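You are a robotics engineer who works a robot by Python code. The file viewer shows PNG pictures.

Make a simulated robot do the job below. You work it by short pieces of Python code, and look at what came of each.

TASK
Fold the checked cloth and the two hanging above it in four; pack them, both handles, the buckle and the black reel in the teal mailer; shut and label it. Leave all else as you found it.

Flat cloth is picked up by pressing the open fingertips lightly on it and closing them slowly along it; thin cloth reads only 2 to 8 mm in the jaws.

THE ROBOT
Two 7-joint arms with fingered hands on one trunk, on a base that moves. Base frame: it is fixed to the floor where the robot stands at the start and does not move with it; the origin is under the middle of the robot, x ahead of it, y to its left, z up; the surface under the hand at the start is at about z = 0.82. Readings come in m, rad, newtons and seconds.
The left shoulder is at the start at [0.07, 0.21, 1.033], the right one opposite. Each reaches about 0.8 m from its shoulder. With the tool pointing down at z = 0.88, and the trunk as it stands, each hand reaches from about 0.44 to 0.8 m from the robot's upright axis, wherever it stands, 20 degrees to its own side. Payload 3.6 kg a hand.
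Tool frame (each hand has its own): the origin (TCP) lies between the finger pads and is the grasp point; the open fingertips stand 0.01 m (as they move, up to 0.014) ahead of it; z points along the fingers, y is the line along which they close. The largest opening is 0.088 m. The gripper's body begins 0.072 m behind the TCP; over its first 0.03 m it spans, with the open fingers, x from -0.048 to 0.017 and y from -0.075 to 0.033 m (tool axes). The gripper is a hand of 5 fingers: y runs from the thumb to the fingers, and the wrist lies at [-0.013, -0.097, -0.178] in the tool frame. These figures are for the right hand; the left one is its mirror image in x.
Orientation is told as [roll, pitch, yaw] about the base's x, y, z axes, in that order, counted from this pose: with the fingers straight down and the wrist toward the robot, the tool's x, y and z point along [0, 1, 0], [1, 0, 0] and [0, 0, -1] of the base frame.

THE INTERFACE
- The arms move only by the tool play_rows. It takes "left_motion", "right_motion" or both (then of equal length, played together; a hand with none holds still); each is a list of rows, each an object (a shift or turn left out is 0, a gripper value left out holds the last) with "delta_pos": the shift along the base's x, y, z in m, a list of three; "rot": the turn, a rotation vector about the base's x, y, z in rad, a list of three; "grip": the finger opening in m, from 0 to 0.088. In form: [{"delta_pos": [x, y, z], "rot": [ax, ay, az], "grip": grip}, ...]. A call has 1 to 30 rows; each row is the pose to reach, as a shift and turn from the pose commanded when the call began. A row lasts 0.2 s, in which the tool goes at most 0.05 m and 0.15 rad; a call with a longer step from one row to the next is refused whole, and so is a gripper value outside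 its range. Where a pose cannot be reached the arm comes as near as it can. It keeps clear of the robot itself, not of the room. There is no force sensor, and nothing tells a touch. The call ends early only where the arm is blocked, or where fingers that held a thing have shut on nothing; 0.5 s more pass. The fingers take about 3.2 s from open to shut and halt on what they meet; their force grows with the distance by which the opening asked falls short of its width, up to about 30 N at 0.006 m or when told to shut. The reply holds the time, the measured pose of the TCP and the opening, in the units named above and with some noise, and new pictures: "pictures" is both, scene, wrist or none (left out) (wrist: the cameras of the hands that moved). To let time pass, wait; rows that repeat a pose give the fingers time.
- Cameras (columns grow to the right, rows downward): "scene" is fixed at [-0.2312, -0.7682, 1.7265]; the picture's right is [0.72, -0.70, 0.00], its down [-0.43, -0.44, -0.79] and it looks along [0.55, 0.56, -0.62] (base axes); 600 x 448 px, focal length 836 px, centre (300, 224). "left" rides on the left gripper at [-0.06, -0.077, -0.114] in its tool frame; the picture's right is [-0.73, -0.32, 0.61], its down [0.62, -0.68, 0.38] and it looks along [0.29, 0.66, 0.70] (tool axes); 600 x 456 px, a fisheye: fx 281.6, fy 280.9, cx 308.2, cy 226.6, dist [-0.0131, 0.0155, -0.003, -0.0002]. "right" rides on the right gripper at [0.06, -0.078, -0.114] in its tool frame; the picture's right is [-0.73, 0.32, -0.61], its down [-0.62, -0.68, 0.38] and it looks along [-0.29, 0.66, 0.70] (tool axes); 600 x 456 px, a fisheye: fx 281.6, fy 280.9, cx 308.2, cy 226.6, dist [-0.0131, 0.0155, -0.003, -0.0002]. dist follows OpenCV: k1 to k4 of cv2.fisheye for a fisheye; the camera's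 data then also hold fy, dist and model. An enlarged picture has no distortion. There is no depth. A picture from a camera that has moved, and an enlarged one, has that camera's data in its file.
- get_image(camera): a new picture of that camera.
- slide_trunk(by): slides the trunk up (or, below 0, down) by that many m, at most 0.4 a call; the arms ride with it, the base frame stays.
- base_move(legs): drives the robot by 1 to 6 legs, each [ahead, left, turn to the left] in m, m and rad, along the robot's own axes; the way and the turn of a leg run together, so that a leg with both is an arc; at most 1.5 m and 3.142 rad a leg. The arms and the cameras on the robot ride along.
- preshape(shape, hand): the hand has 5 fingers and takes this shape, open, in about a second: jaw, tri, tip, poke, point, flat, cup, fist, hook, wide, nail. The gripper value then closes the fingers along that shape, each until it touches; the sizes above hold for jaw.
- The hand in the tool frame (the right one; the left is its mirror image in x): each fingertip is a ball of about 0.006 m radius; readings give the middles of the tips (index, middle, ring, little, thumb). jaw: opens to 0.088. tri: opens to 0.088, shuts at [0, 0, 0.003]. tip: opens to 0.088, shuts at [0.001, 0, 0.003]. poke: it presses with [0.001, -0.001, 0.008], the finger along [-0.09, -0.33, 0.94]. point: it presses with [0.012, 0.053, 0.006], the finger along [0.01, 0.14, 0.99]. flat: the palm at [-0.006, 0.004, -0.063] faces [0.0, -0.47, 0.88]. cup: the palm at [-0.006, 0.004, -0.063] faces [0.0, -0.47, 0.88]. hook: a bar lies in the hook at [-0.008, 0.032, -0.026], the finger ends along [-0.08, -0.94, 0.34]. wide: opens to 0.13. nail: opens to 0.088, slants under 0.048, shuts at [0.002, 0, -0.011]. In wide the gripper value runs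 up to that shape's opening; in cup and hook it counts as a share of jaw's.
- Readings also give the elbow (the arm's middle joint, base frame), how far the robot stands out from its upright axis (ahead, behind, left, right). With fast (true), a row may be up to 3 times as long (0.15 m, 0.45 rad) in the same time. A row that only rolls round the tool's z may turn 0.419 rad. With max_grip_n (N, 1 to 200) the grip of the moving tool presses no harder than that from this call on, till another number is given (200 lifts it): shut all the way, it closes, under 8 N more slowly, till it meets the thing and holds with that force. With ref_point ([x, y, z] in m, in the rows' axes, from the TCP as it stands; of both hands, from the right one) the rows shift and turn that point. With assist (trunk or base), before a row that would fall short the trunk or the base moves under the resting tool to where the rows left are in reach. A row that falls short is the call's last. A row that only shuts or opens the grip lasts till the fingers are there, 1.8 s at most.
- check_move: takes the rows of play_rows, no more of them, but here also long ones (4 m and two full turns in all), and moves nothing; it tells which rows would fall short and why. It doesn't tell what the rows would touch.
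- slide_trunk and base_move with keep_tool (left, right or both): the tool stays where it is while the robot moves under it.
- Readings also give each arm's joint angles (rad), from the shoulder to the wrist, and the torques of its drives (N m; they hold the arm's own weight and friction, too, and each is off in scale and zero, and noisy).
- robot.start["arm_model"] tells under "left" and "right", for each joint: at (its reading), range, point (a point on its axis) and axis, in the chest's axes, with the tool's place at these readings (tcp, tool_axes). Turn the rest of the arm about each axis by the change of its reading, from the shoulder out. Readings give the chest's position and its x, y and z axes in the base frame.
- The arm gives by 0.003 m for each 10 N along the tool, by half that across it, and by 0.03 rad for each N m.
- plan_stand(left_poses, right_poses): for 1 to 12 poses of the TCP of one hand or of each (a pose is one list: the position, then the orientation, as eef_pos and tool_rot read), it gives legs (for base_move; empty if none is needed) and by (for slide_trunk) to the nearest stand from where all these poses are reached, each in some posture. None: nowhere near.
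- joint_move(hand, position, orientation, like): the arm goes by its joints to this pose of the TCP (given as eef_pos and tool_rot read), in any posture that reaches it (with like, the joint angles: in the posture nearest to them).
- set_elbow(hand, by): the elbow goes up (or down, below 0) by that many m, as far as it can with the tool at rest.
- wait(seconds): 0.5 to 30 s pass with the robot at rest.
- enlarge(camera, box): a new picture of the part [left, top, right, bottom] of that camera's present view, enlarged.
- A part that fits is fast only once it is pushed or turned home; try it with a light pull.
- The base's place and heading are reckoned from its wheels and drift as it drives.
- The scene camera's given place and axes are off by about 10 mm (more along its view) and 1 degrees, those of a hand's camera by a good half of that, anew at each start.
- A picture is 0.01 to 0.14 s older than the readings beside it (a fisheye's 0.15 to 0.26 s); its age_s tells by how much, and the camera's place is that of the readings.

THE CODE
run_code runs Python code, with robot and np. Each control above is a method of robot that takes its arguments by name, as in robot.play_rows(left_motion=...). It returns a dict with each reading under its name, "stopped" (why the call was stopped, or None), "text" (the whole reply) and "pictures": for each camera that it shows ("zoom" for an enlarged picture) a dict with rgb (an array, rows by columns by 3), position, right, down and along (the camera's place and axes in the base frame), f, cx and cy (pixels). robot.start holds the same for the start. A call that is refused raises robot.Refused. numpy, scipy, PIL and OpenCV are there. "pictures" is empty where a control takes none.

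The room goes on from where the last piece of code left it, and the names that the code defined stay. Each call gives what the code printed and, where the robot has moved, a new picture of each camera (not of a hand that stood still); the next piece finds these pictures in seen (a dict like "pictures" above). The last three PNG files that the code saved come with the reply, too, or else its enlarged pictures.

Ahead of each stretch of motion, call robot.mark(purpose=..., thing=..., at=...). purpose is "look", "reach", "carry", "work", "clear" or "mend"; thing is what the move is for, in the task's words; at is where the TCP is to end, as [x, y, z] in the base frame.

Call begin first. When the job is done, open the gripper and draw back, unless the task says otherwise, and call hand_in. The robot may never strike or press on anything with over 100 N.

Request:
begin()

```text
The code runs in /workdir/runs/start0.
clock: 0.0
left_eef_pos: [0.4713, 0.0507, 1.0449]
left_tool_rot: [0.003, 0.0, 0.0]
left_width: 0.0878
left_shape: jaw
left_fingertips: [[-0.005, 0.0493, 0.0024], [0.0085, 0.0506, 0.0031], [0.0234, 0.0498, -0.0006], [0.0357, 0.0476, -0.0157], [-0.0005, -0.0505, 0.0012]]
left_joint angles: [2.527, 0.468, -2.026, 1.941, 1.728, -1.189, 1.377]
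left_joint torques: [12.03, 1.48, 3.29, -1.73, -0.49, 0.03, 0.45]
left_elbow: [0.245, 0.325, 1.259]
right_eef_pos: [0.3885, -0.3744, 1.0388]
right_tool_rot: [0.0, 0.002, 0.0]
right_width: 0.0878
right_shape: jaw
right_fingertips: [[0.0053, 0.0489, 0.0014], [-0.0083, 0.0499, 0.0028], [-0.0233, 0.0505, 0.0001], [-0.0356, 0.0477, -0.0161], [0.0003, -0.0496, 0.0008]]
right_joint angles: [0.579, 2.033, -0.164, 2.147, 1.859, -1.136, 0.489]
right_joint torques: [3.38, 7.74, 5.33, -2.5, -0.2, 0.35, 0.11]
right_elbow: [0.021, -0.487, 1.16]
trunk travel left (down, up): [-0.569, 0.371]
robot x, y, heading: [-0.0014, 0.001, 0.001]
stands out: [0.54, 0.27, 0.39, 0.56]
chest position: [0.0018, -0.0011, 1.0327]
chest axes: [[1.0, 0.0, -0.0017], [0.0, 1.0, 0.0011], [0.0017, -0.0011, 1.0]]
at 0 s; pictures: scene, right, left
```

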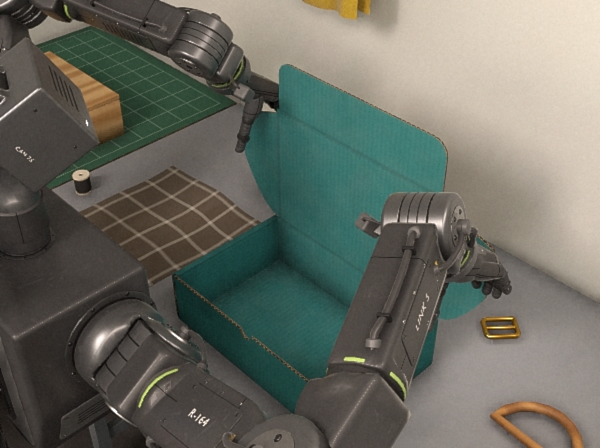

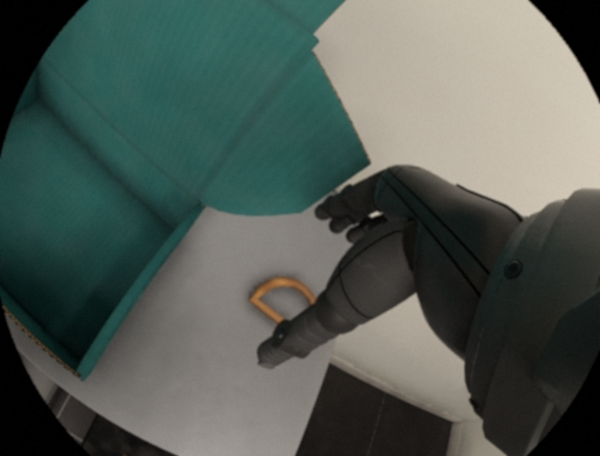

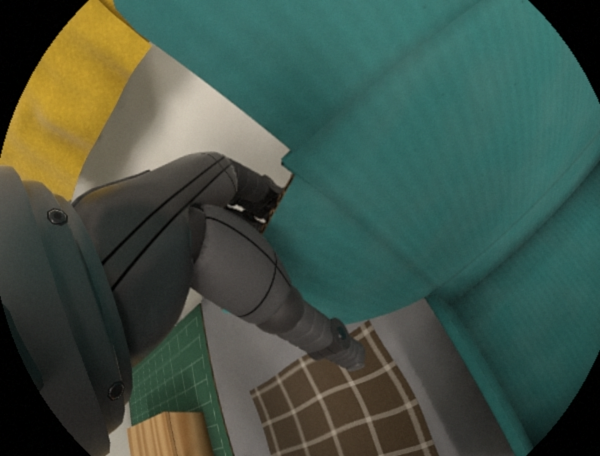

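```python
import json
s=robot.start
for k,v in s.items():
    if k=='pictures':
        for c,p in v.items():
            print(c,{kk:(vv if kk!='rgb' else vv.shape) for kk,vv in p.items()})
    else: print(k,v)
print([m for m in dir(robot) if not m.startswith('_')])
```

```text
stopped None
text clock: 0.0
left_eef_pos: [0.4713, 0.0507, 1.0449]
left_tool_rot: [0.003, 0.0, 0.0]
left_width: 0.0878
left_shape: jaw
left_fingertips: [[-0.005, 0.0493, 0.0024], [0.0085, 0.0506, 0.0031], [0.0234, 0.0498, -0.0006], [0.0357, 0.0476, -0.0157], [-0.0005, -0.0505, 0.0012]]
left_joint angles: [2.527, 0.468, -2.026, 1.941, 1.728, -1.189, 1.377]
left_joint torques: [12.03, 1.48, 3.29, -1.73, -0.49, 0.03, 0.45]
left_elbow: [0.245, 0.325, 1.259]
right_eef_pos: [0.3885, -0.3744, 1.0388]
right_tool_rot: [0.0, 0.002, 0.0]
right_width: 0.0878
right_shape: jaw
right_fingertips: [[0.0053, 0.0489, 0.0014], [-0.0083, 0.0499, 0.0028], [-0.0233, 0.0505, 0.0001], [-0.0356, 0.0477, -0.0161], [0.0003, -0.0496, 0.0008]]
right_joint angles: [0.579, 2.033, -0.164, 2.147, 1.859, -1.136, 0.489]
right_joint torques: [3.38, 7.74, 5.33, -2.5, -0.2, 0.35, 0.11]
right_elbow: [0.021, -0.487, 1.16]
trunk travel left (down, up): [-0.569, 0.371]
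robot x, y, heading: [-0.0014, 0.001, 0.001]
stands out: [0.54, 0.27, 0.39, 0.56]
chest position: [0.0018, -0.0011, 1.0327]
chest axes: [[1.0, 0.0, -0.0017], [0.0, 1.0, 0.0011], [0.0017, -0.0011, 1.0]]
clock 0.0
left_eef_pos [0.4713, 0.0507, 1.0449]
left_tool_rot [0.003, 0.0, 0.0]
left_width 0.0878
left_shape jaw
left_fingertips [[-0.005, 0.0493, 0.0024], [0.0085, 0.0506, 0.0031], [0.0234, 0.0498, -0.0006], [0.0357, 0.0476, -0.0157], [-0.0005, -0.0505, 0.0012]]
left_joint angles [2.527, 0.468, -2.026, 1.941, 1.728, -1.189, 1.377]
left_joint torques [12.03, 1.48, 3.29, -1.73, -0.49, 0.03, 0.45]
left_elbow [0.245, 0.325, 1.259]
right_eef_pos [0.3885, -0.3744, 1.0388]
right_tool_rot [0.0, 0.002, 0.0]
right_width 0.0878
right_shape jaw
right_fingertips [[0.0053, 0.0489, 0.0014], [-0.0083, 0.0499, 0.0028], [-0.0233, 0.0505, 0.0001], [-0.0356, 0.0477, -0.0161], [0.0003, -0.0496, 0.0008]]
right_joint angles [0.579, 2.033, -0.164, 2.147, 1.859, -1.136, 0.489]
right_joint torques [3.38, 7.74, 5.33, -2.5, -0.2, 0.35, 0.11]
right_elbow [0.021, -0.487, 1.16]
trunk travel left (down, up) [-0.569, 0.371]
robot x, y, heading [-0.0014, 0.001, 0.001]
stands out [0.54, 0.27, 0.39, 0.56]
chest position [0.0018, -0.0011, 1.0327]
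chest axes [[1.0, 0.0, -0.0017], [0.0, 1.0, 0.0011], [0.0017, -0.0011, 1.0]]
scene {'position': array([-0.2312, -0.7682,  1.7265]), 'right': array([ 0.7151, -0.699 ,  0.    ]), 'down': array([-0.4315, -0.4414, -0.7867]), 'along': array([ 0.5499,  0.5626, -0.6173]), 'f': 836.0, 'cx': 300.0, 'cy': 224.0, 'age_s': 0.036, 'rgb': (448, 600, 3)}
right {'position': array([ 0.3121, -0.3153,  1.1532]), 'right': array([ 0.3238, -0.7258,  0.6068]), 'down': array([-0.6821, -0.6236, -0.3819]), 'along': array([ 0.6557, -0.2903, -0.697 ]), 'f': 281.6, 'cx': 308.2, 'cy': 226.6, 'fy': 280.9, 'dist': array([-0.0131,  0.0155, -0.003 , -0.0002]), 'model': 'fisheye', 'age_s': 0.21, 'rgb': (456, 600, 3)}
left {'position': array([ 0.3943, -0.0095,  1.1577]), 'right': array([-0.3237, -0.7249, -0.6081]), 'down': array([-0.6811,  0.6247, -0.3821]), 'along': array([ 0.6568,  0.2905, -0.6959]), 'f': 281.6, 'cx': 308.2, 'cy': 226.6, 'fy': 280.9, 'dist': array([-0.0131,  0.0155, -0.003 , -0.0002]), 'model': 'fisheye', 'age_s': 0.202, 'rgb': (456, 600, 3)}
arm_model {'left': {'at': [2.52636, 0.46792, -2.0265, 1.94011, 1.7284, -1.18874, 1.37776], 'range': [[-1.15192, 2.96706], [-0.40143, 2.56563], [-2.56563, 2.56563], [0.03491, 2.51327], [-2.86234, 2.86234], [-1.41372, 1.41372], [-3.00197, 3.00197]], 'point': [[0.0682, 0.1435, 0.0001], [0.0682, 0.2114, 0.0], [0.1155, 0.253, 0.0671], [0.2431, 0.3267, 0.226], [0.2976, 0.2457, 0.229], [0.3703, 0.0654, 0.1914], [0.4036, 0.0654, 0.1475]], 'axis': [[0.0, -1.0, 0.0011], [-0.8176, 0.0006, 0.5757], [-0.5138, -0.4519, -0.7292], [0.6199, 0.392, -0.6797], [-0.3675, 0.9104, 0.1899], [-0.782, -0.192, -0.593], [-0.6042, -0.0006, 0.7969]], 'slides': [False, False, False, False, False, False, False], 'tcp': [0.4678, 0.0529, 0.0138], 'tool_axes': [[-0.0005, 1.0, 0.0005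], [1.0, 0.0005, 0.003], [0.003, 0.0005, -1.0]]}, 'right': {'at': [0.57875, 2.03366, -0.16493, 2.14693, 1.8593, -1.13621, 0.48799], 'range': [[-1.15192, 2.96706], [-0.40143, 2.56563], [-2.56563, 2.56563], [0.03491, 2.51327], [-2.86234, 2.86234], [-1.41372, 1.41372], [-3.00197, 3.00197]], 'point': [[0.0682, -0.1412, 0.0004], [0.0682, -0.2092, 0.0005], [0.0457, -0.2915, 0.0349], [0.0195, -0.4857, 0.1275], [0.111, -0.4689, 0.157], [0.2878, -0.3846, 0.186], [0.321, -0.3846, 0.1422]], 'axis': [[0.0, -1.0, 0.0011], [-0.8362, -0.0006, -0.5485], [-0.2449, -0.8944, 0.3743], [-0.3468, 0.4414, 0.8276], [0.8927, 0.4261, 0.1469], [0.3746, -0.8827, 0.2839], [0.6031, -0.0006, -0.7977]], 'slides': [False, False, False, False, False, False, False], 'tcp': [0.385, -0.3721, 0.0084], 'tool_axes': [[-0.0007, 1.0, -0.0013], [1.0, 0.0007, 0.0016], [0.0016, -0.0013, -1.0]]}}
['Refused', 'start']
at 0 s; pictures: none, as the robot has not moved
```

```python
import cv2, numpy as np
from PIL import Image, ImageDraw
from scipy.spatial.transform import Rotation as Rot
np.set_printoptions(precision=4,suppress=True,linewidth=150)
def ray(p,u,v):
    x=(u-p['cx'])/p['f']; y=(v-p['cy'])/p.get('fy',p['f'])
    if p.get('model')=='fisheye':
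        td=np.hypot(x,y); k=p['dist']; t=td
        for i in range(20):
            t=t-(t*(1+k[0]*t**2+k[1]*t**4+k[2]*t**6+k[3]*t**8)-td)/(1+3*k[0]*t**2+5*k[1]*t**4+7*k[2]*t**6+9*k[3]*t**8)
        if td<1e-9: d=np.array([0,0,1.])
        else: d=np.array([np.sin(t)*x/td,np.sin(t)*y/td,np.cos(t)])
    else: d=np.array([x,y,1.])
    d=d[0]*np.array(p['right'])+d[1]*np.array(p['down'])+d[2]*np.array(p['along'])
    return d/np.linalg.norm(d)
def onplane(p,u,v,val=0.82,ax=2):
    d=ray(p,u,v); o=np.array(p['position']); return o+d*(val-o[ax])/d[ax]
def proj(p,X):
    d=np.array(X,float)-np.array(p['position']); c=np.array([d@p['right'],d@p['down'],d@p['along']])
    if p.get('model')=='fisheye':
        r=np.hypot(c[0],c[1]); t=np.arctan2(r,c[2]); k=p['dist']
        td=t*(1+k[0]*t**2+k[1]*t**4+k[2]*t**6+k[3]*t**8)
        return np.array([p['cx']+p['f']*td*c[0]/r,p['cy']+p.get('fy',p['f'])*td*c[1]/r])
    return np.array([p['cx']+p['f']*c[0]/c[2],p['cy']+p.get('fy',p['f'])*c[1]/c[2]])
def tri(*obs):
    A=np.zeros((3,3));b=np.zeros(3);L=[]
    for p,u,v in obs:
        d=ray(p,u,v);o=np.array(p['position']);M=np.eye(3)-np.outer(d,d);A+=M;b+=M@o;L.append((M,o))
    X=np.linalg.solve(A,b)
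    return X,[round(float(np.linalg.norm(M@(X-o))),4) for M,o in L]
def save(p,name,scale=1):
    im=Image.fromarray(p['rgb'] if isinstance(p,dict) else p)
    if scale!=1: im=im.resize((int(im.width*scale),int(im.height*scale)),Image.LANCZOS)
    im.save(name)
def zoom(cam,box,name=None):
    r=robot.enlarge(camera=cam,box=box); p=r['pictures']['zoom']
    if name: save(p,name)
    return p
S0=robot.start['pictures']['scene'];L0=robot.start['pictures']['left'];R0=robot.start['pictures']['right']
z1=zoom('scene',[0,0,300,224],'a.png');z2=zoom('scene',[300,224,600,448],'b.png');z3=zoom('scene',[150,40,500,400],'c.png')
print({k:(v if k!='rgb' else v.shape) for k,v in z1.items()})
```

```text
{'position': array([-0.2312, -0.7682,  1.7265]), 'right': array([ 0.7151, -0.699 ,  0.    ]), 'down': array([-0.4315, -0.4414, -0.7867]), 'along': array([ 0.5499,  0.5626, -0.6173]), 'f': 1672.0, 'cx': 600.0, 'cy': 448.0, 'age_s': 0.036, 'rgb': (448, 600, 3)}
at 0 s; pictures: a.png, b.png, c.png
```

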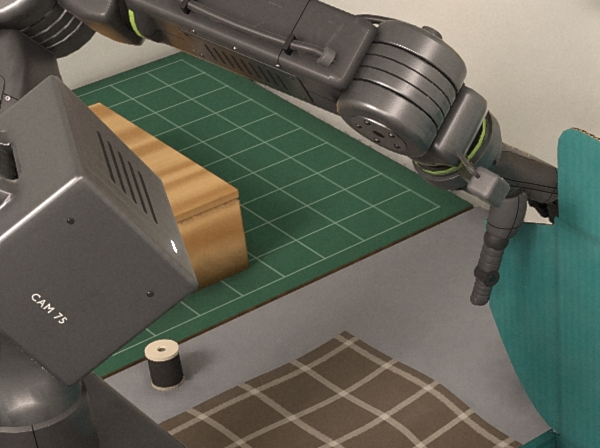

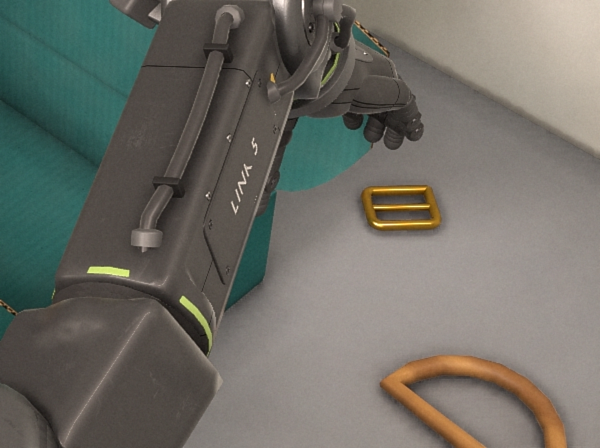

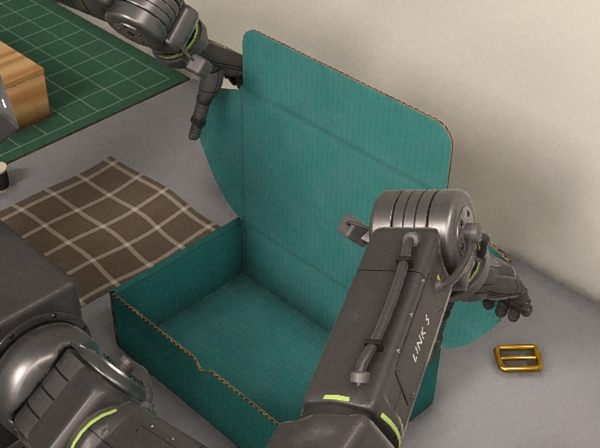

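```python
save(L0,'a.png',2);save(R0,'b.png',2);save(S0,'c.png',2)
for n,(u,v) in dict(reel=(83,192),cloth_far=(172,166),buckle=(501,328),handle=(495,413),boxFL_bot=(177,310),boxBL_in=(280,258),boxBRout=(432,365),wall=(600,303),mat=(236,104)).items():
    print(n,onplane(S0,u,v))
```

```text
reel [0.3567 0.4065 0.82  ]
cloth_far [0.5265 0.3598 0.82  ]
buckle [ 0.6157 -0.3377  0.82  ]
handle [ 0.4746 -0.4265  0.82  ]
boxFL_bot [0.2885 0.0368 0.82  ]
boxBL_in [0.4881 0.0155 0.82  ]
boxBRout [ 0.482  -0.3116  0.82  ]
wall [ 0.7724 -0.4143  0.82  ]
mat [0.77  0.453 0.82 ]
at 0 s; pictures: a.png, b.png, c.png
```

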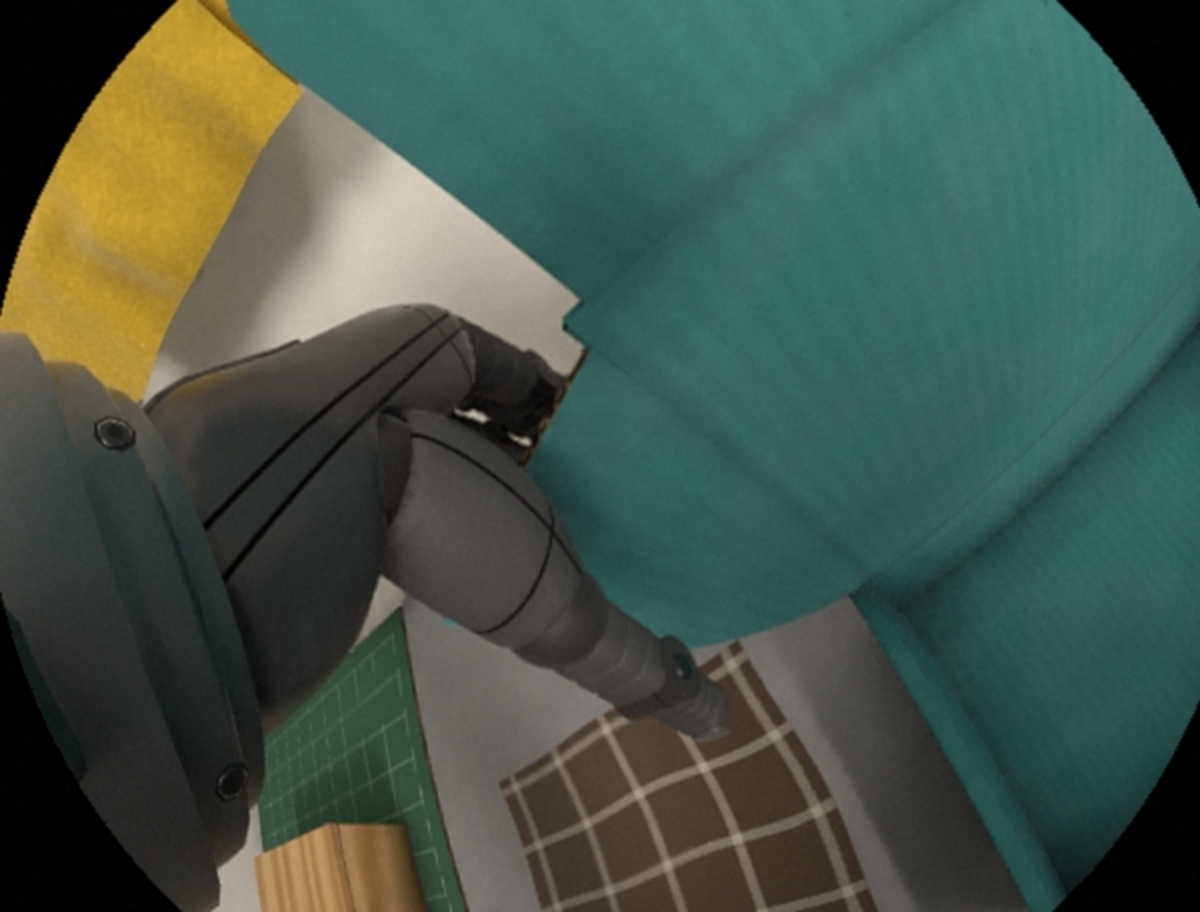

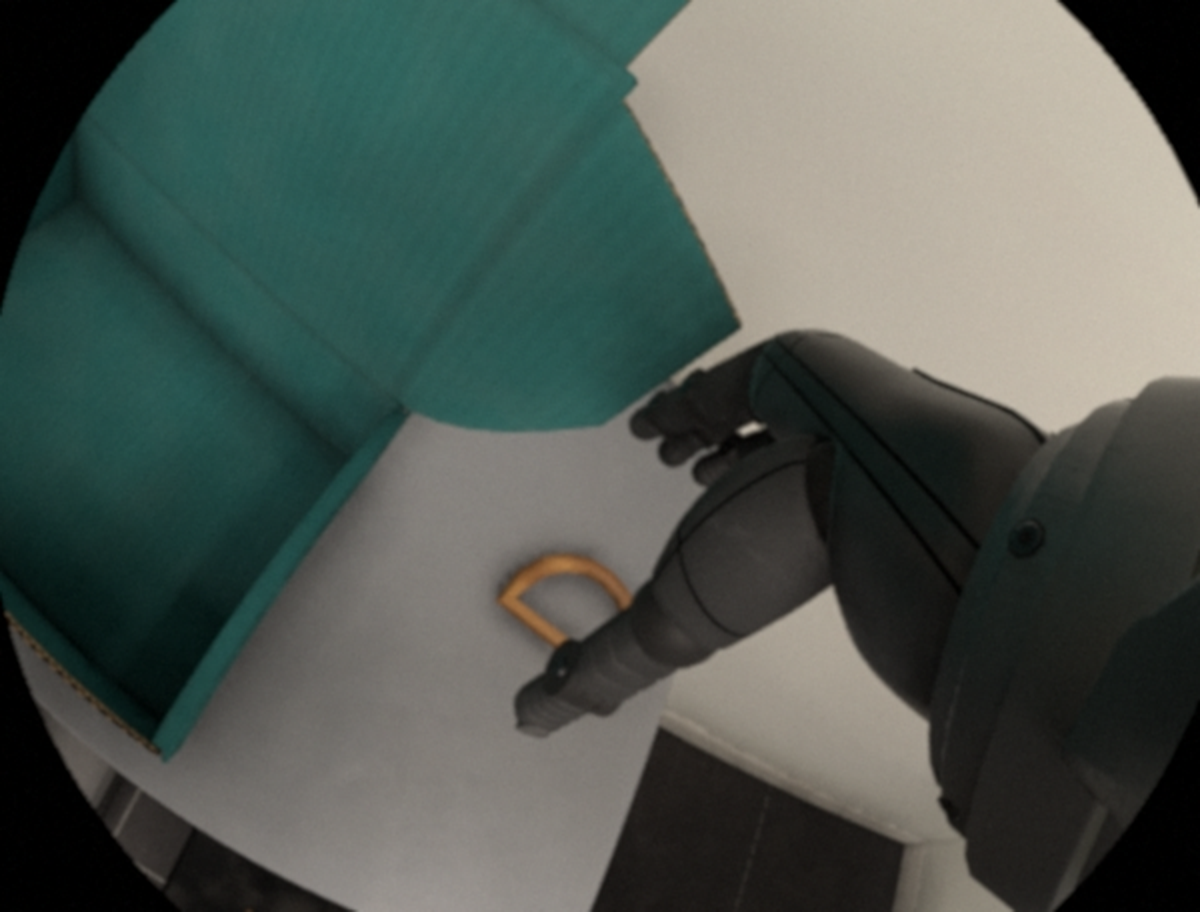

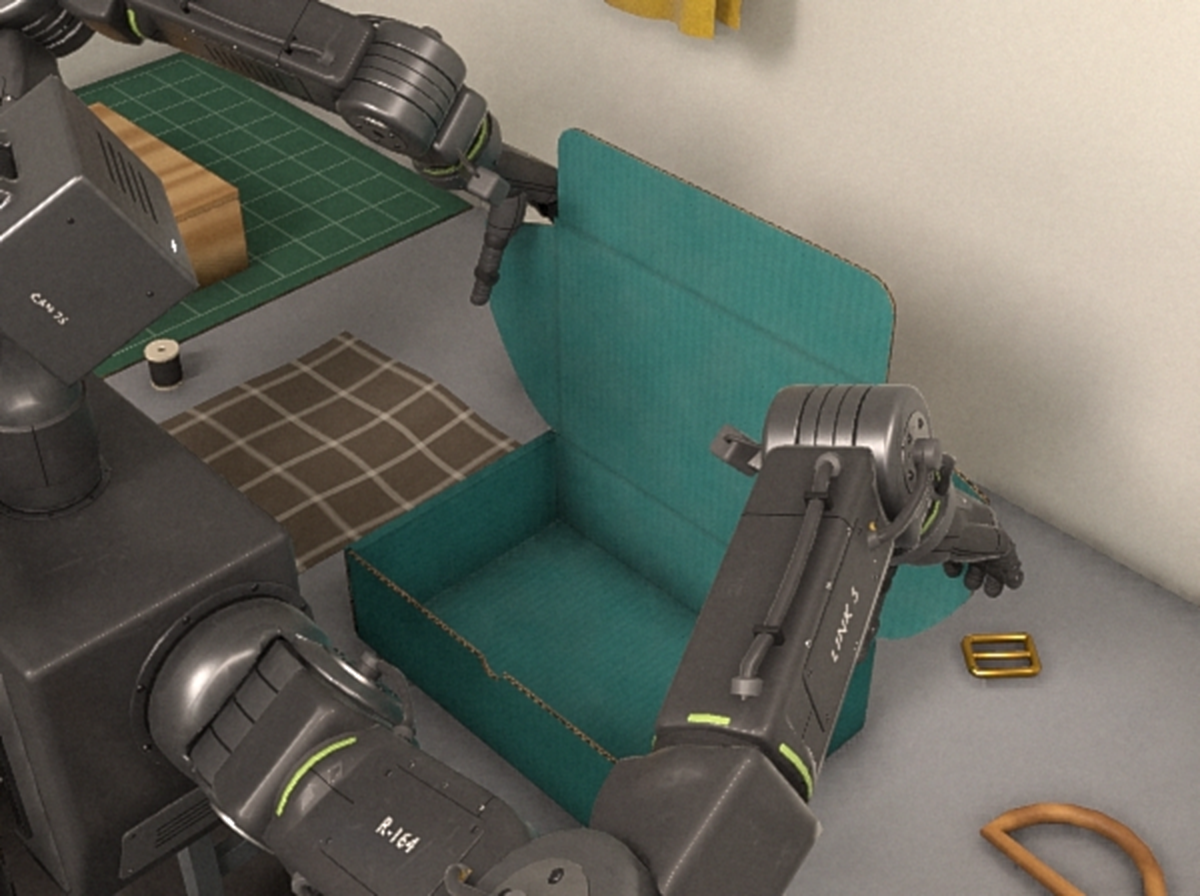

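```python
h=lambda p,u,v:(p,u/2,v/2)
print('hingeL',tri(h(S0,556,428),h(L0,862,582)))
print('lidfoldL',tri(h(S0,556,222),h(L0,580,305)))
print('lidfoldR',tri(h(S0,890,378),h(R0,632,75)))
print('handle corner',tri(h(S0,983,832),h(R0,500,600)))
print('cloth far left',tri(h(S0,345,332),h(L0,500,783)))
print('mat corner',tri(h(S0,472,208),h(L0,402,607)))
print('inner BL bottom',tri(h(S0,560,520),h(R0,78,198)))
for z in (0.9,):
    print('FL top',onplane(S0,173,275,z),'FR top',onplane(R0,82,380,z),'hingeR',onplane(R0,203,204,z), 'hingeL',onplane(S0,278,214,z))
for u,v in [(30,722),(165,812),(350,910),(592,910),(660,728),(670,690)]:
    print('table edge',onplane(R0,u/2,v/2))
for u,v in [(500,783),(738,642),(875,910),(540,910)]:
    print('cloth',onplane(L0,u/2,v/2))
for u,v in [(345,332),(520,443),(162,425),(300,570)]:
    print('cloth S',onplane(S0,u/2,v/2))
for u,v in [(610,3),(712,37),(740,28)]:
    print('yellow',onplane(S0,u/2,v/2,0.73,0))
print('lid top',onplane(S0,285,64,0.49,0),onplane(S0,442,137,0.49,0))
```

```text
hingeL (array([0.4719, 0.0094, 0.9225]), [0.0062, 0.0062])
lidfoldL (array([0.4822, 0.0081, 1.1046]), [0.0027, 0.0027])
lidfoldR (array([ 0.5079, -0.2811,  1.0977]), [0.0061, 0.0061])
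handle corner (array([ 0.4595, -0.4259,  0.8222]), [0.005, 0.005])
cloth far left (array([0.4935, 0.3117, 0.8614]), [0.0026, 0.0026])
mat corner (array([0.4375, 0.0474, 1.1189]), [0.0019, 0.0019])
inner BL bottom (array([ 0.4548, -0.0214,  0.8557]), [0.002, 0.002])
FL top [0.2843 0.0292 0.9   ] FR top [ 0.2687 -0.3043  0.9   ] hingeR [ 0.4764 -0.3018  0.9   ] hingeL [0.4979 0.0289 0.9   ]
table edge [ 0.2212 -0.2288  0.82  ]
table edge [ 0.2299 -0.3145  0.82  ]
table edge [ 0.2316 -0.4277  0.82  ]
table edge [ 0.2865 -0.5825  0.82  ]
table edge [ 0.4369 -0.584   0.82  ]
table edge [ 0.4694 -0.5816  0.82  ]
cloth [0.5075 0.3608 0.82  ]
cloth [0.5127 0.1112 0.82  ]
cloth [0.3153 0.109  0.82  ]
cloth [0.3892 0.3596 0.82  ]
cloth S [0.5272 0.3592 0.82  ]
cloth S [0.5309 0.1124 0.82  ]
cloth S [0.3196 0.3555 0.82  ]
cloth S [0.2929 0.1129 0.82  ]
yellow [0.73   0.2029 1.1404]
yellow [0.73   0.0843 1.1476]
yellow [0.73   0.0549 1.1648]
lid top [ 0.49   -0.0005  1.1833] [ 0.49   -0.275   1.1874]
at 0 s; pictures: none, as the robot has not moved
```

```python
lib = r'''
import numpy as np, cv2
from scipy.spatial.transform import Rotation as Rot, Slerp
from scipy.optimize import least_squares
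from scipy.interpolate import CubicSpline, PchipInterpolator
RB=np.array([[0,1,0],[1,0,0],[0,0,-1.]]).T
def Rrpy(rpy): return Rot.from_euler('xyz',rpy).as_matrix()@RB
def rpyR(R): return Rot.from_matrix(R@RB.T).as_euler('xyz')
def Rzy(z,y):
    z=np.array(z,float);z/=np.linalg.norm(z);y=np.array(y,float);y=y-z*(y@z);y/=np.linalg.norm(y)
    return np.array([np.cross(y,z),y,z]).T
def rv(v): return Rot.from_rotvec(v).as_matrix()
AM=robot.start['arm_model']
def fk(hand,q,full=False):
    m=AM[hand];R=np.eye(3);t=np.zeros(3);pts=[]
    for i in range(7):
        a=np.array(m['axis'][i]);a=a/np.linalg.norm(a);p=np.array(m['point'][i]);pts.append(R@p+t)
        th=q[i]-m['at'][i];K=np.array([[0,-a[2],a[1]],[a[2],0,-a[0]],[-a[1],a[0],0]])
        Ri=np.eye(3)+np.sin(th)*K+(1-np.cos(th))*K@K
        t=t+R@(p-Ri@p);R=R@Ri
    P=R@np.array(m['tcp'])+t;RT=R@np.array(m['tool_axes']).T
    return (P,RT,np.array(pts)) if full else (P,RT)
ST={}
def upd(r):
    for k,v in r.items():
        if k not in('pictures','text'): ST[k]=v
    return r
def chest(): return np.array(ST['chest position']),np.array(ST['chest axes']).T
def ik(hand,P,R,q0=None,ch=None,w=0.003):
    cp,cR=ch if ch is not None else chest()
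    if q0 is None: q0=ST[hand+'_joint angles']
    rg=np.array(AM[hand]['range']);lo=rg[:,0]+0.04;hi=rg[:,1]-0.04
    q0=np.clip(q0,lo+1e-3,hi-1e-3);Pc=cR.T@(np.array(P)-cp);Rc=cR.T@R
    def f(q):
        p,r=fk(hand,q);return np.r_[p-Pc,0.2*Rot.from_matrix(r@Rc.T).as_rotvec(),w*(q-q0)]
    s=least_squares(f,q0,bounds=(lo,hi),max_nfev=60)
    e=f(s.x);return s.x,np.linalg.norm(e[:3]),np.linalg.norm(e[3:6])/0.2
def pose(hand): return np.array(ST[hand+'_eef_pos']),Rrpy(ST[hand+'_tool_rot'])
'''
open('/workdir/lib1.py','w').write(lib)
exec(lib)
upd(robot.start)
for hnd in('left','right'):
    P,R,pts=fk(hnd,ST[hnd+'_joint angles'],True);cp,cR=chest()
    print(cR@P+cp,rpyR(cR@R),pose(hnd)[0]);print(pts@cR.T+cp)
for P,rpy in [([0.45,0.30,1.2],[0,-0.9,0]),([0.45,0.35,1.2],[0,-0.9,-0.2]),([0.42,0.3,1.25],[0,-1.0,0]),([0.5,0.33,0.83],[0,0,0]),([0.32,0.33,0.83],[0,0,0]),([0.32,0.13,0.83],[0,0,0])]:
    print(P,rpy,ik('left',P,Rrpy(rpy)))
print(Rrpy([0,-0.9,0]))
```

```text
[0.4694 0.0517 1.046 ] [ 0.0026 -0.0021 -0.001 ] [0.4713 0.0507 1.0449]
[[0.07   0.1424 1.0328]
 [0.07   0.2103 1.0328]
 [0.1174 0.2518 1.0999]
 [0.2451 0.3254 1.2588]
 [0.2996 0.2443 1.2616]
 [0.372  0.064  1.2237]
 [0.4053 0.064  1.1797]]
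[ 0.387  -0.373   1.0403] [ 0.0005 -0.0013  0.0007] [ 0.3885 -0.3744  1.0388]
[[ 0.07   -0.1423  1.0328]
 [ 0.07   -0.2103  1.0329]
 [ 0.0476 -0.2927  1.0672]
 [ 0.0216 -0.487   1.1595]
 [ 0.1131 -0.4702  1.189 ]
 [ 0.2898 -0.3858  1.218 ]
 [ 0.323  -0.3857  1.1741]]
[0.45, 0.3, 1.2] [0, -0.9, 0] (array([ 2.7222,  1.4727, -1.894 ,  2.3318,  1.0049, -1.1054,  1.0033]), np.float64(5.061693368654576e-05), np.float64(0.0003494942401454944))
[0.45, 0.35, 1.2] [0, -0.9, -0.2] (array([ 2.6768,  1.6468, -1.8398,  2.1529,  1.3731, -0.8692,  0.4951]), np.float64(5.920215396832388e-05), np.float64(0.00038377997938990023))
[0.42, 0.3, 1.25] [0, -1.0, 0] (array([ 2.807 ,  1.4627, -1.8155,  2.3167,  1.0623, -1.1418,  0.9728]), np.float64(4.8200609346082435e-05), np.float64(0.00031225202793343573))
[0.5, 0.33, 0.83] [0, 0, 0] (array([ 2.2785,  1.2673, -2.4716,  2.0548,  1.1105, -0.8387,  0.9579]), np.float64(4.488226103256149e-05), np.float64(0.00034748723022101093))
[0.32, 0.33, 0.83] [0, 0, 0] (array([ 2.0246,  1.9495, -2.0223,  2.4733,  1.2239, -1.1547,  0.5685]), np.float64(0.024769766344730784), np.float64(0.12085688956138223))
[0.32, 0.13, 0.83] [0, 0, 0] (array([ 2.1703,  0.569 , -2.2079,  2.4733,  1.2243, -1.2245,  1.9198]), np.float64(0.04391968040286414), np.float64(0.21240950228525005))
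[[ 0.      0.6216  0.7833]
 [ 1.      0.      0.    ]
 [ 0.      0.7833 -0.6216]]
at 0 s; pictures: none, as the robot has not moved
```

```python
lib2 = r'''
CMD={};GR={}
def sync(hands=('left','right')):
    for h_ in hands: CMD[h_]=pose(h_)
def build(hand,wps,v=0.04,w=0.12,ns=None):
    """wps: list of (P,R,grip[,n]); None keeps the last. returns counts"""
    P0,R0_=CMD[hand];K=[(P0,R0_,GR[hand])];N=[]
    for wp in wps:
        P=K[-1][0] if wp[0] is None else np.array(wp[0],float)
        R=K[-1][1] if wp[1] is None else (Rrpy(wp[1]) if np.ndim(wp[1])==1 else np.array(wp[1]))
        g=K[-1][2] if len(wp)<3 or wp[2] is None else wp[2]
        d=np.linalg.norm(P-K[-1][0]);a=Rot.from_matrix(R@K[-1][1].T).magnitude()
        n=max(1,int(np.ceil(max(d/v,a/w)-1e-6)))
        if len(wp)>3 and wp[3]: n=max(wp[3],int(np.ceil(max(d/0.048,a/0.145))))
        N.append(n);K.append((P,R,g))
    return K,N
def sample(K,N,smooth=True):
    t=np.r_[0,np.cumsum(N)];ts=np.arange(1,t[-1]+1)
    Ps=np.array([k[0] for k in K])
    lin=np.array([np.interp(ts,t,Ps[:,i]) for i in range(3)]).T
    Pi=lin
    if smooth and len(K)>2:
        Pi=PchipInterpolator(t,Ps)(ts)
        if np.linalg.norm(np.diff(np.r_[[Ps[0]],Pi],axis=0),axis=1).max()>0.0495: Pi=lin
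    Ri=Slerp(t,Rot.from_matrix([k[1] for k in K]))(ts).as_matrix()
    gi=np.interp(ts,t,[k[2] for k in K])
    return list(zip(Pi,Ri,gi))
def torows(hand,smp):
    P0,R0_=CMD[hand]
    return [dict(delta_pos=[float(x) for x in P-P0],rot=[float(x) for x in Rot.from_matrix(R@R0_.T).as_rotvec()],grip=float(round(g,4))) for P,R,g in smp]
def plan(left=None,right=None,v=0.04,w=0.12,smooth=True):
    B={h_:build(h_,wp,v,w) for h_,wp in(('left',left),('right',right)) if wp}
    if len(B)==2 and len(B['left'][1])==len(B['right'][1]):
        N=[max(a,b) for a,b in zip(B['left'][1],B['right'][1])];B={h_:(B[h_][0],N) for h_ in B}
    S={h_:sample(*B[h_],smooth) for h_ in B}
    n=max(len(s) for s in S.values())
    for h_ in S: S[h_]+= [S[h_][-1]]*(n-len(S[h_]))
    return S
def report(r):
    s='t=%.1f stopped=%s'%(ST['clock'],r.get('stopped'))
    for h_ in('left','right'):
        s+='\n %s p=%s rpy=%s w=%.4f err=%s q=%s'%(h_,np.array(ST[h_+'_eef_pos']),np.array(ST[h_+'_tool_rot']),ST[h_+'_width'],np.round(pose(h_)[0]-CMD[h_][0],4),np.array(ST[h_+'_joint angles']).round(2))
    print(s)
def play(S,quiet=False,**kw):
    n=len(next(iter(S.values())));i=0
    while i<n:
        m=n-i if n-i<=30 else int(np.ceil((n-i)/np.ceil((n-i)/30)))
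        args={h_+'_motion':torows(h_,S[h_][i:i+m]) for h_ in S}
        r=upd(robot.play_rows(**args,**kw));i+=m
        for h_ in S: CMD[h_]=(S[h_][i-1][0].copy(),S[h_][i-1][1].copy());GR[h_]=S[h_][i-1][2]
        extra=[l for l in r['text'].split('\n') if not any(l.startswith(k+':') for k in ST)]
        if extra: print('TEXT:',extra)
        if r.get('stopped'):
            report(r);sync(list(S));return r
    if not quiet: report(r)
    return r
def go(left=None,right=None,v=0.04,w=0.12,smooth=True,**kw):
    return play(plan(left,right,v,w,smooth),**kw)
def chk(left=None,right=None,v=0.04,w=0.12,S=None):
    if S is None: S=plan(left,right,v,w)
    n=len(next(iter(S.values())));idx=np.unique(np.linspace(0,n-1,min(n,30)).round().astype(int))
    r=robot.check_move(**{h_+'_motion':torows(h_,[S[h_][i] for i in idx]) for h_ in S});print(n,'rows;',r['text'])
def pic(cam):
    r=robot.get_image(camera=cam);return r['pictures'][cam]
'''
open('/workdir/lib2.py','w').write(lib2);exec(lib2)
sync();GR['left']=0.088;GR['right']=0.088
wl=[([0.47,0.15,1.12],[0,0,0]),([0.44,0.32,1.22],[0,-0.95,0.0])]
chk(left=wl)
robot.mark(purpose='look',thing='the two hanging cloths',at=[0.44,0.32,1.22])
r=go(left=wl)
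```

```text
12 rows; every row is in reach
left fingertips at the last pose, as now bent (base frame): [[0.469, 0.316, 1.259], [0.47, 0.33, 1.259], [0.468, 0.344, 1.261], [0.454, 0.357, 1.269], [0.411, 0.321, 1.179]]
t=3.5 stopped=None
 left p=[0.4396 0.3211 1.2202] rpy=[-0.003 -0.946  0.   ] w=0.0878 err=[-0.0004  0.0011  0.0002] q=[ 2.65  1.53 -1.74  2.3   1.06 -1.09  0.9 ]
 right p=[ 0.3884 -0.3733  1.039 ] rpy=[0.    0.003 0.   ] w=0.0878 err=[-0.0001  0.0011  0.0002] q=[ 0.57  2.03 -0.16  2.14  1.86 -1.14  0.49]
at 4 s; pictures: scene, left
```

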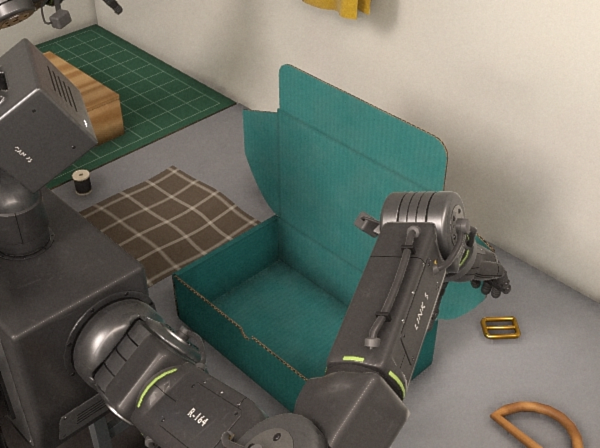

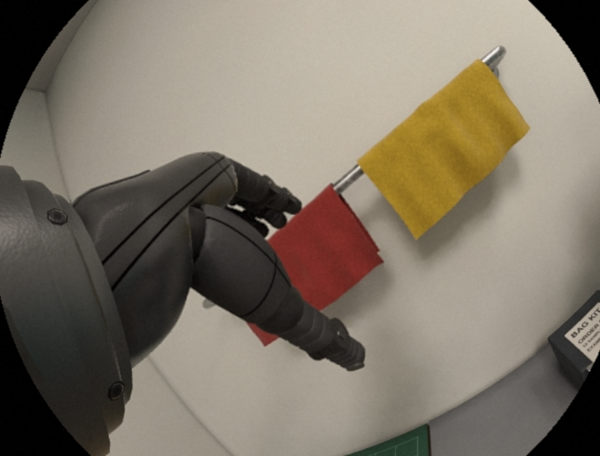

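```python
lib3=r'''
def projN(p,X):
    d=X-np.array(p['position']);c=np.stack([d@p['right'],d@p['down'],d@p['along']],-1)
    if p.get('model')=='fisheye':
        r=np.hypot(c[...,0],c[...,1])+1e-12;t=np.arctan2(r,c[...,2]);k=p['dist']
        td=t*(1+k[0]*t**2+k[1]*t**4+k[2]*t**6+k[3]*t**8);td=np.where(t>1.4,9,td)
        return np.stack([p['cx']+p['f']*td*c[...,0]/r,p['cy']+p.get('fy',p['f'])*td*c[...,1]/r],-1)
    z=np.where(c[...,2]>1e-3,c[...,2],1e-6)
    return np.stack([p['cx']+p['f']*c[...,0]/z,p['cy']+p.get('fy',p['f'])*c[...,1]/z],-1)
def samp(p,X):
    uv=(projN(p,X)-0.5).astype(np.float32)
    return cv2.remap(np.ascontiguousarray(p['rgb']),uv[...,0],uv[...,1],cv2.INTER_CUBIC)
def ortho(p,a0,a1,b0,b1,val=0.82,ax=2,res=None,name=None,grid=0.05,marks=()):
    """ax=2: a=x (up), b=y (left). ax=0: a=z (up), b=y(left). ax=1: a=z, b=x(left)"""
    if res is None: res=max(a1-a0,b1-b0)/900
    A=np.arange(a1,a0,-res);B=np.arange(b1,b0,-res);AA,BB=np.meshgrid(A,B,indexing='ij');V=np.full_like(AA,val)
    X=np.stack({2:[AA,BB,V],0:[V,BB,AA],1:[BB,V,AA]}[ax],-1)
    im=samp(p,X).copy()
    if grid:
        ov=im.copy()
        for a in np.arange(np.ceil(a0/grid-1e-6),a1/grid+1e-6)*grid:
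            r=int(round((a1-a)/res));cv2.line(ov,(0,r),(im.shape[1],r),(0,255,255),1)
        for b in np.arange(np.ceil(b0/grid-1e-6),b1/grid+1e-6)*grid:
            c=int(round((b1-b)/res));cv2.line(ov,(c,0),(c,im.shape[0]),(0,255,255),1)
        im=cv2.addWeighted(ov,0.3,im,0.7,0)
        for a in np.arange(np.ceil(a0/grid-1e-6),a1/grid+1e-6)*grid:
            cv2.putText(im,'%.2f'%a,(2,int((a1-a)/res)-2),0,0.42,(255,255,0),1,cv2.LINE_AA)
        for b in np.arange(np.ceil(b0/grid-1e-6),b1/grid+1e-6)*grid:
            cv2.putText(im,'%.2f'%b,(int((b1-b)/res)+2,im.shape[0]-4),0,0.42,(255,255,0),1,cv2.LINE_AA)
    for a,b in marks: cv2.drawMarker(im,(int((b1-b)/res),int((a1-a)/res)),(255,0,255),cv2.MARKER_CROSS,12,1)
    if name: save(im,name)
    return im
def view(p,target,fov=60,W=900,H=700,up=(0,0,1),name=None):
    o=np.array(p['position']);al=np.array(target,float)-o;al/=np.linalg.norm(al)
    rt=np.cross(al,up);rt/=np.linalg.norm(rt);dn=np.cross(al,rt);f=W/2/np.tan(np.radians(fov/2))
    U,V=np.meshgrid(np.arange(W)+0.5,np.arange(H)+0.5)
    X=o+al+((U-W/2)/f)[...,None]*rt+((V-H/2)/f)[...,None]*dn
    q=dict(rgb=samp(p,X),position=o,right=rt,down=dn,along=al,f=f,cx=W/2,cy=H/2)
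    if name: save(q,name)
    return q
def zoomat(cam,p,X,half=60,name=None):
    u,v=proj(p,X);H_,W_=p['rgb'].shape[:2];hh=half*H_/W_
    u=np.clip(u,half,W_-half);v=np.clip(v,hh,H_-hh)
    return zoom(cam,[int(u-half),int(v-hh),int(u+half),int(v+hh)],name)
'''
open('/workdir/lib3.py','w').write(lib3);exec(lib3)
L1=seen['left'];S1=seen['scene']
v1=view(L1,[0.73,0.25,1.15],fov=110,name='a.png')
zl=zoom('left',[500,270,600,400],'b.png')
zy=zoom('left',[300,30,560,290],'c.png')
print(L1['position'])
```

```text
[0.3022 0.2617 1.2232]
at 4 s; pictures: a.png, b.png, c.png
```

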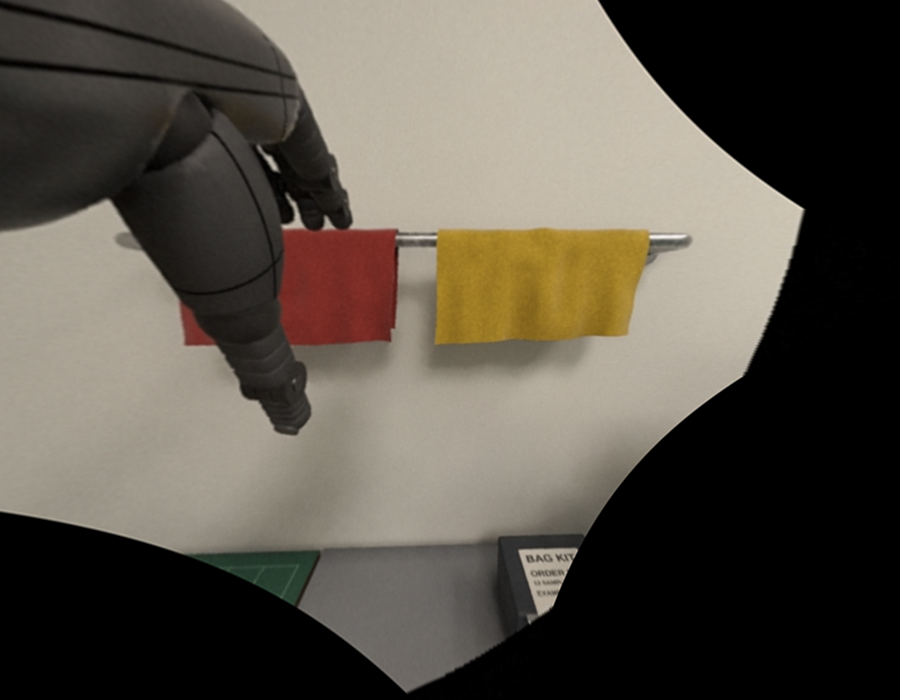

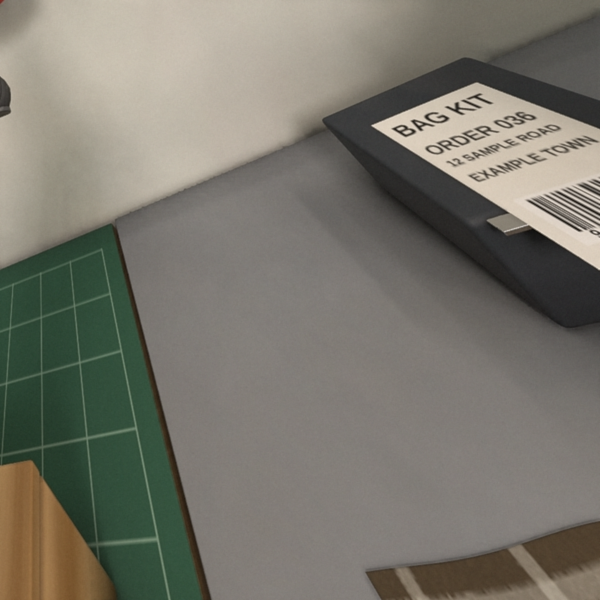

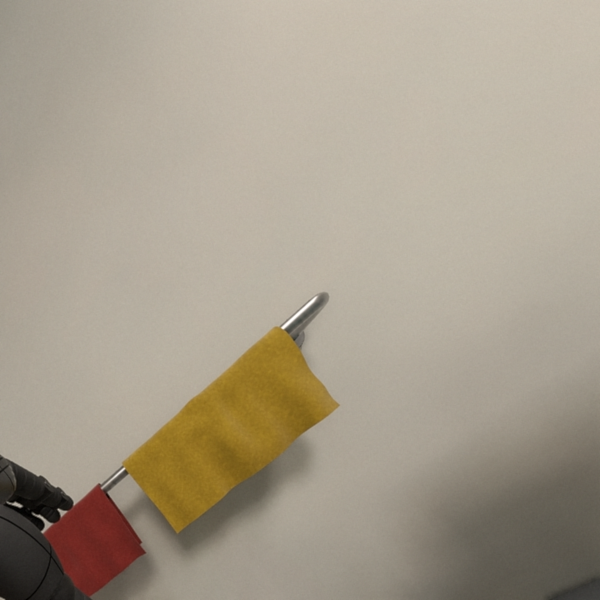

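```python
za=zoom('left',[400,256,600,456],'a.png')
zb=zoom('left',[150,256,400,456],'b.png')
zc=zoom('right',[150,230,400,456],'c.png')
for z in (za,zb,zc): print({k:(v if k!='rgb' else v.shape) for k,v in z.items()})
```

```text
{'position': array([0.3022, 0.2617, 1.2232]), 'right': array([ 0.3006, -0.7295, -0.6144]), 'down': array([-0.0845,  0.6212, -0.7791]), 'along': array([0.95  , 0.2861, 0.125 ]), 'f': 294.8, 'cx': -32.3, 'cy': -32.3, 'age_s': 0.193, 'rgb': (600, 600, 3)}
{'position': array([0.3022, 0.2617, 1.2232]), 'right': array([ 0.3006, -0.7295, -0.6144]), 'down': array([-0.0845,  0.6212, -0.7791]), 'along': array([0.95  , 0.2861, 0.125 ]), 'f': 455.4, 'cx': 395.1, 'cy': -11.4, 'age_s': 0.193, 'rgb': (600, 600, 3)}
{'position': array([ 0.3121, -0.3141,  1.1535]), 'right': array([ 0.3241, -0.7257,  0.6069]), 'down': array([-0.6827, -0.6235, -0.3811]), 'along': array([ 0.6549, -0.2907, -0.6975]), 'f': 455.4, 'cx': 395.1, 'cy': 9.9, 'age_s': 0.235, 'rgb': (600, 600, 3)}
at 4 s; pictures: a.png, b.png, c.png
```

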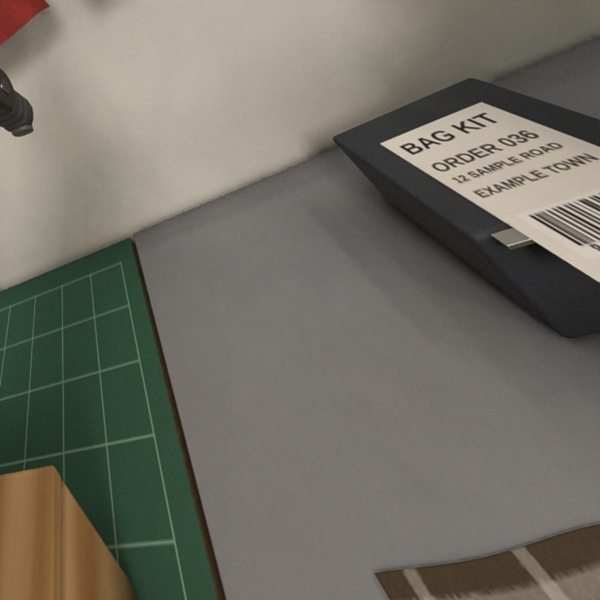

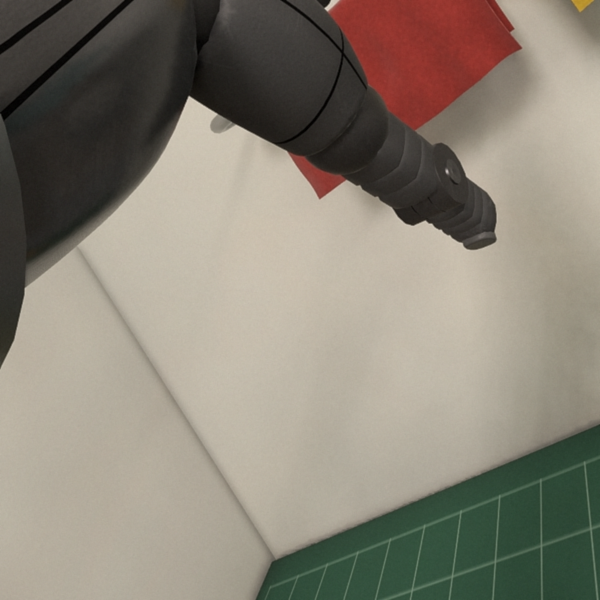

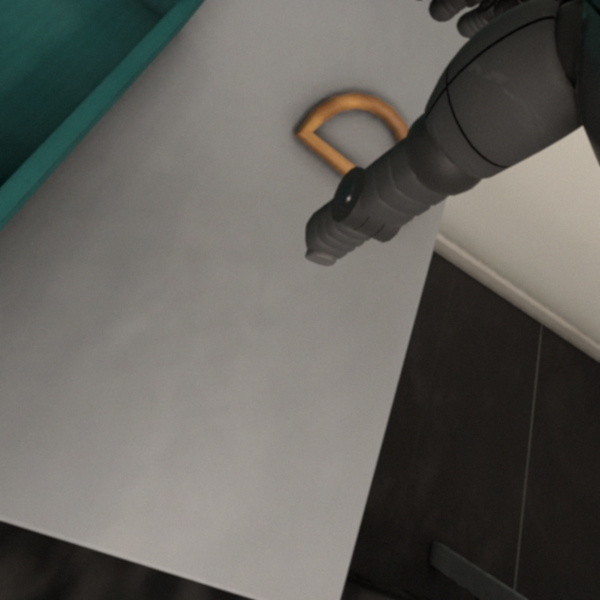

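```python
zs=zoom('scene',[280,0,400,90],'a.png')
print('wall foot',onplane(za,135,238),onplane(za,335,150),onplane(zb,273,559))
print('stand front-left',onplane(za,570,337))
print('cloth corner',onplane(za,376,573))
print('yellow BL from L0,L1',tri((L0,150/1,44/1),(L1,417,239)))
for x in (0.68,0.70,0.72):
    print(x,[onplane(v1,u,v,x,0) for u,v in [(437,230),(649,231),(436,343),(628,335),(398,230),(391,341),(185,345),(690,240),(118,240)]])
save(v1,'b.png')
ortho(S1,0.2,0.8,0.0,0.9,name='c.png');
```

```text
wall foot [0.7506 0.4516 0.82  ] [0.7593 0.176  0.82  ] [0.7509 1.002  0.82  ]
stand front-left [0.5814 0.1801 0.82  ]
cloth corner [0.509  0.3573 0.82  ]
yellow BL from L0,L1 (array([1.1378, 0.206 , 1.1539]), [0.0894, 0.0894])
0.68 [array([0.68  , 0.2662, 1.2976]), array([0.68  , 0.02  , 1.2978]), array([0.68  , 0.2683, 1.1672]), array([0.68  , 0.033 , 1.1762]), array([0.68  , 0.3105, 1.2973]), array([0.68  , 0.3225, 1.1699]), array([0.68  , 0.5658, 1.166 ]), array([ 0.68  , -0.0299,  1.288 ]), array([0.68  , 0.6225, 1.285 ])]
0.7 [array([0.7   , 0.2664, 1.3015]), array([0.7   , 0.0072, 1.3017]), array([0.7   , 0.2687, 1.1643]), array([0.7   , 0.0209, 1.1737]), array([0.7   , 0.3131, 1.3012]), array([0.7   , 0.3257, 1.1671]), array([0.7   , 0.5819, 1.163 ]), array([ 0.7   , -0.0454,  1.2914]), array([0.7   , 0.6416, 1.2883])]
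0.72 [array([0.72  , 0.2667, 1.3054]), array([ 0.72  , -0.0056,  1.3057]), array([0.72  , 0.269 , 1.1613]), array([0.72  , 0.0088, 1.1712]), array([0.72  , 0.3157, 1.3052]), array([0.72  , 0.3289, 1.1642]), array([0.72 , 0.598, 1.16 ]), array([ 0.72  , -0.0608,  1.2949]), array([0.72  , 0.6607, 1.2915])]
at 4 s; pictures: a.png, b.png, c.png
```

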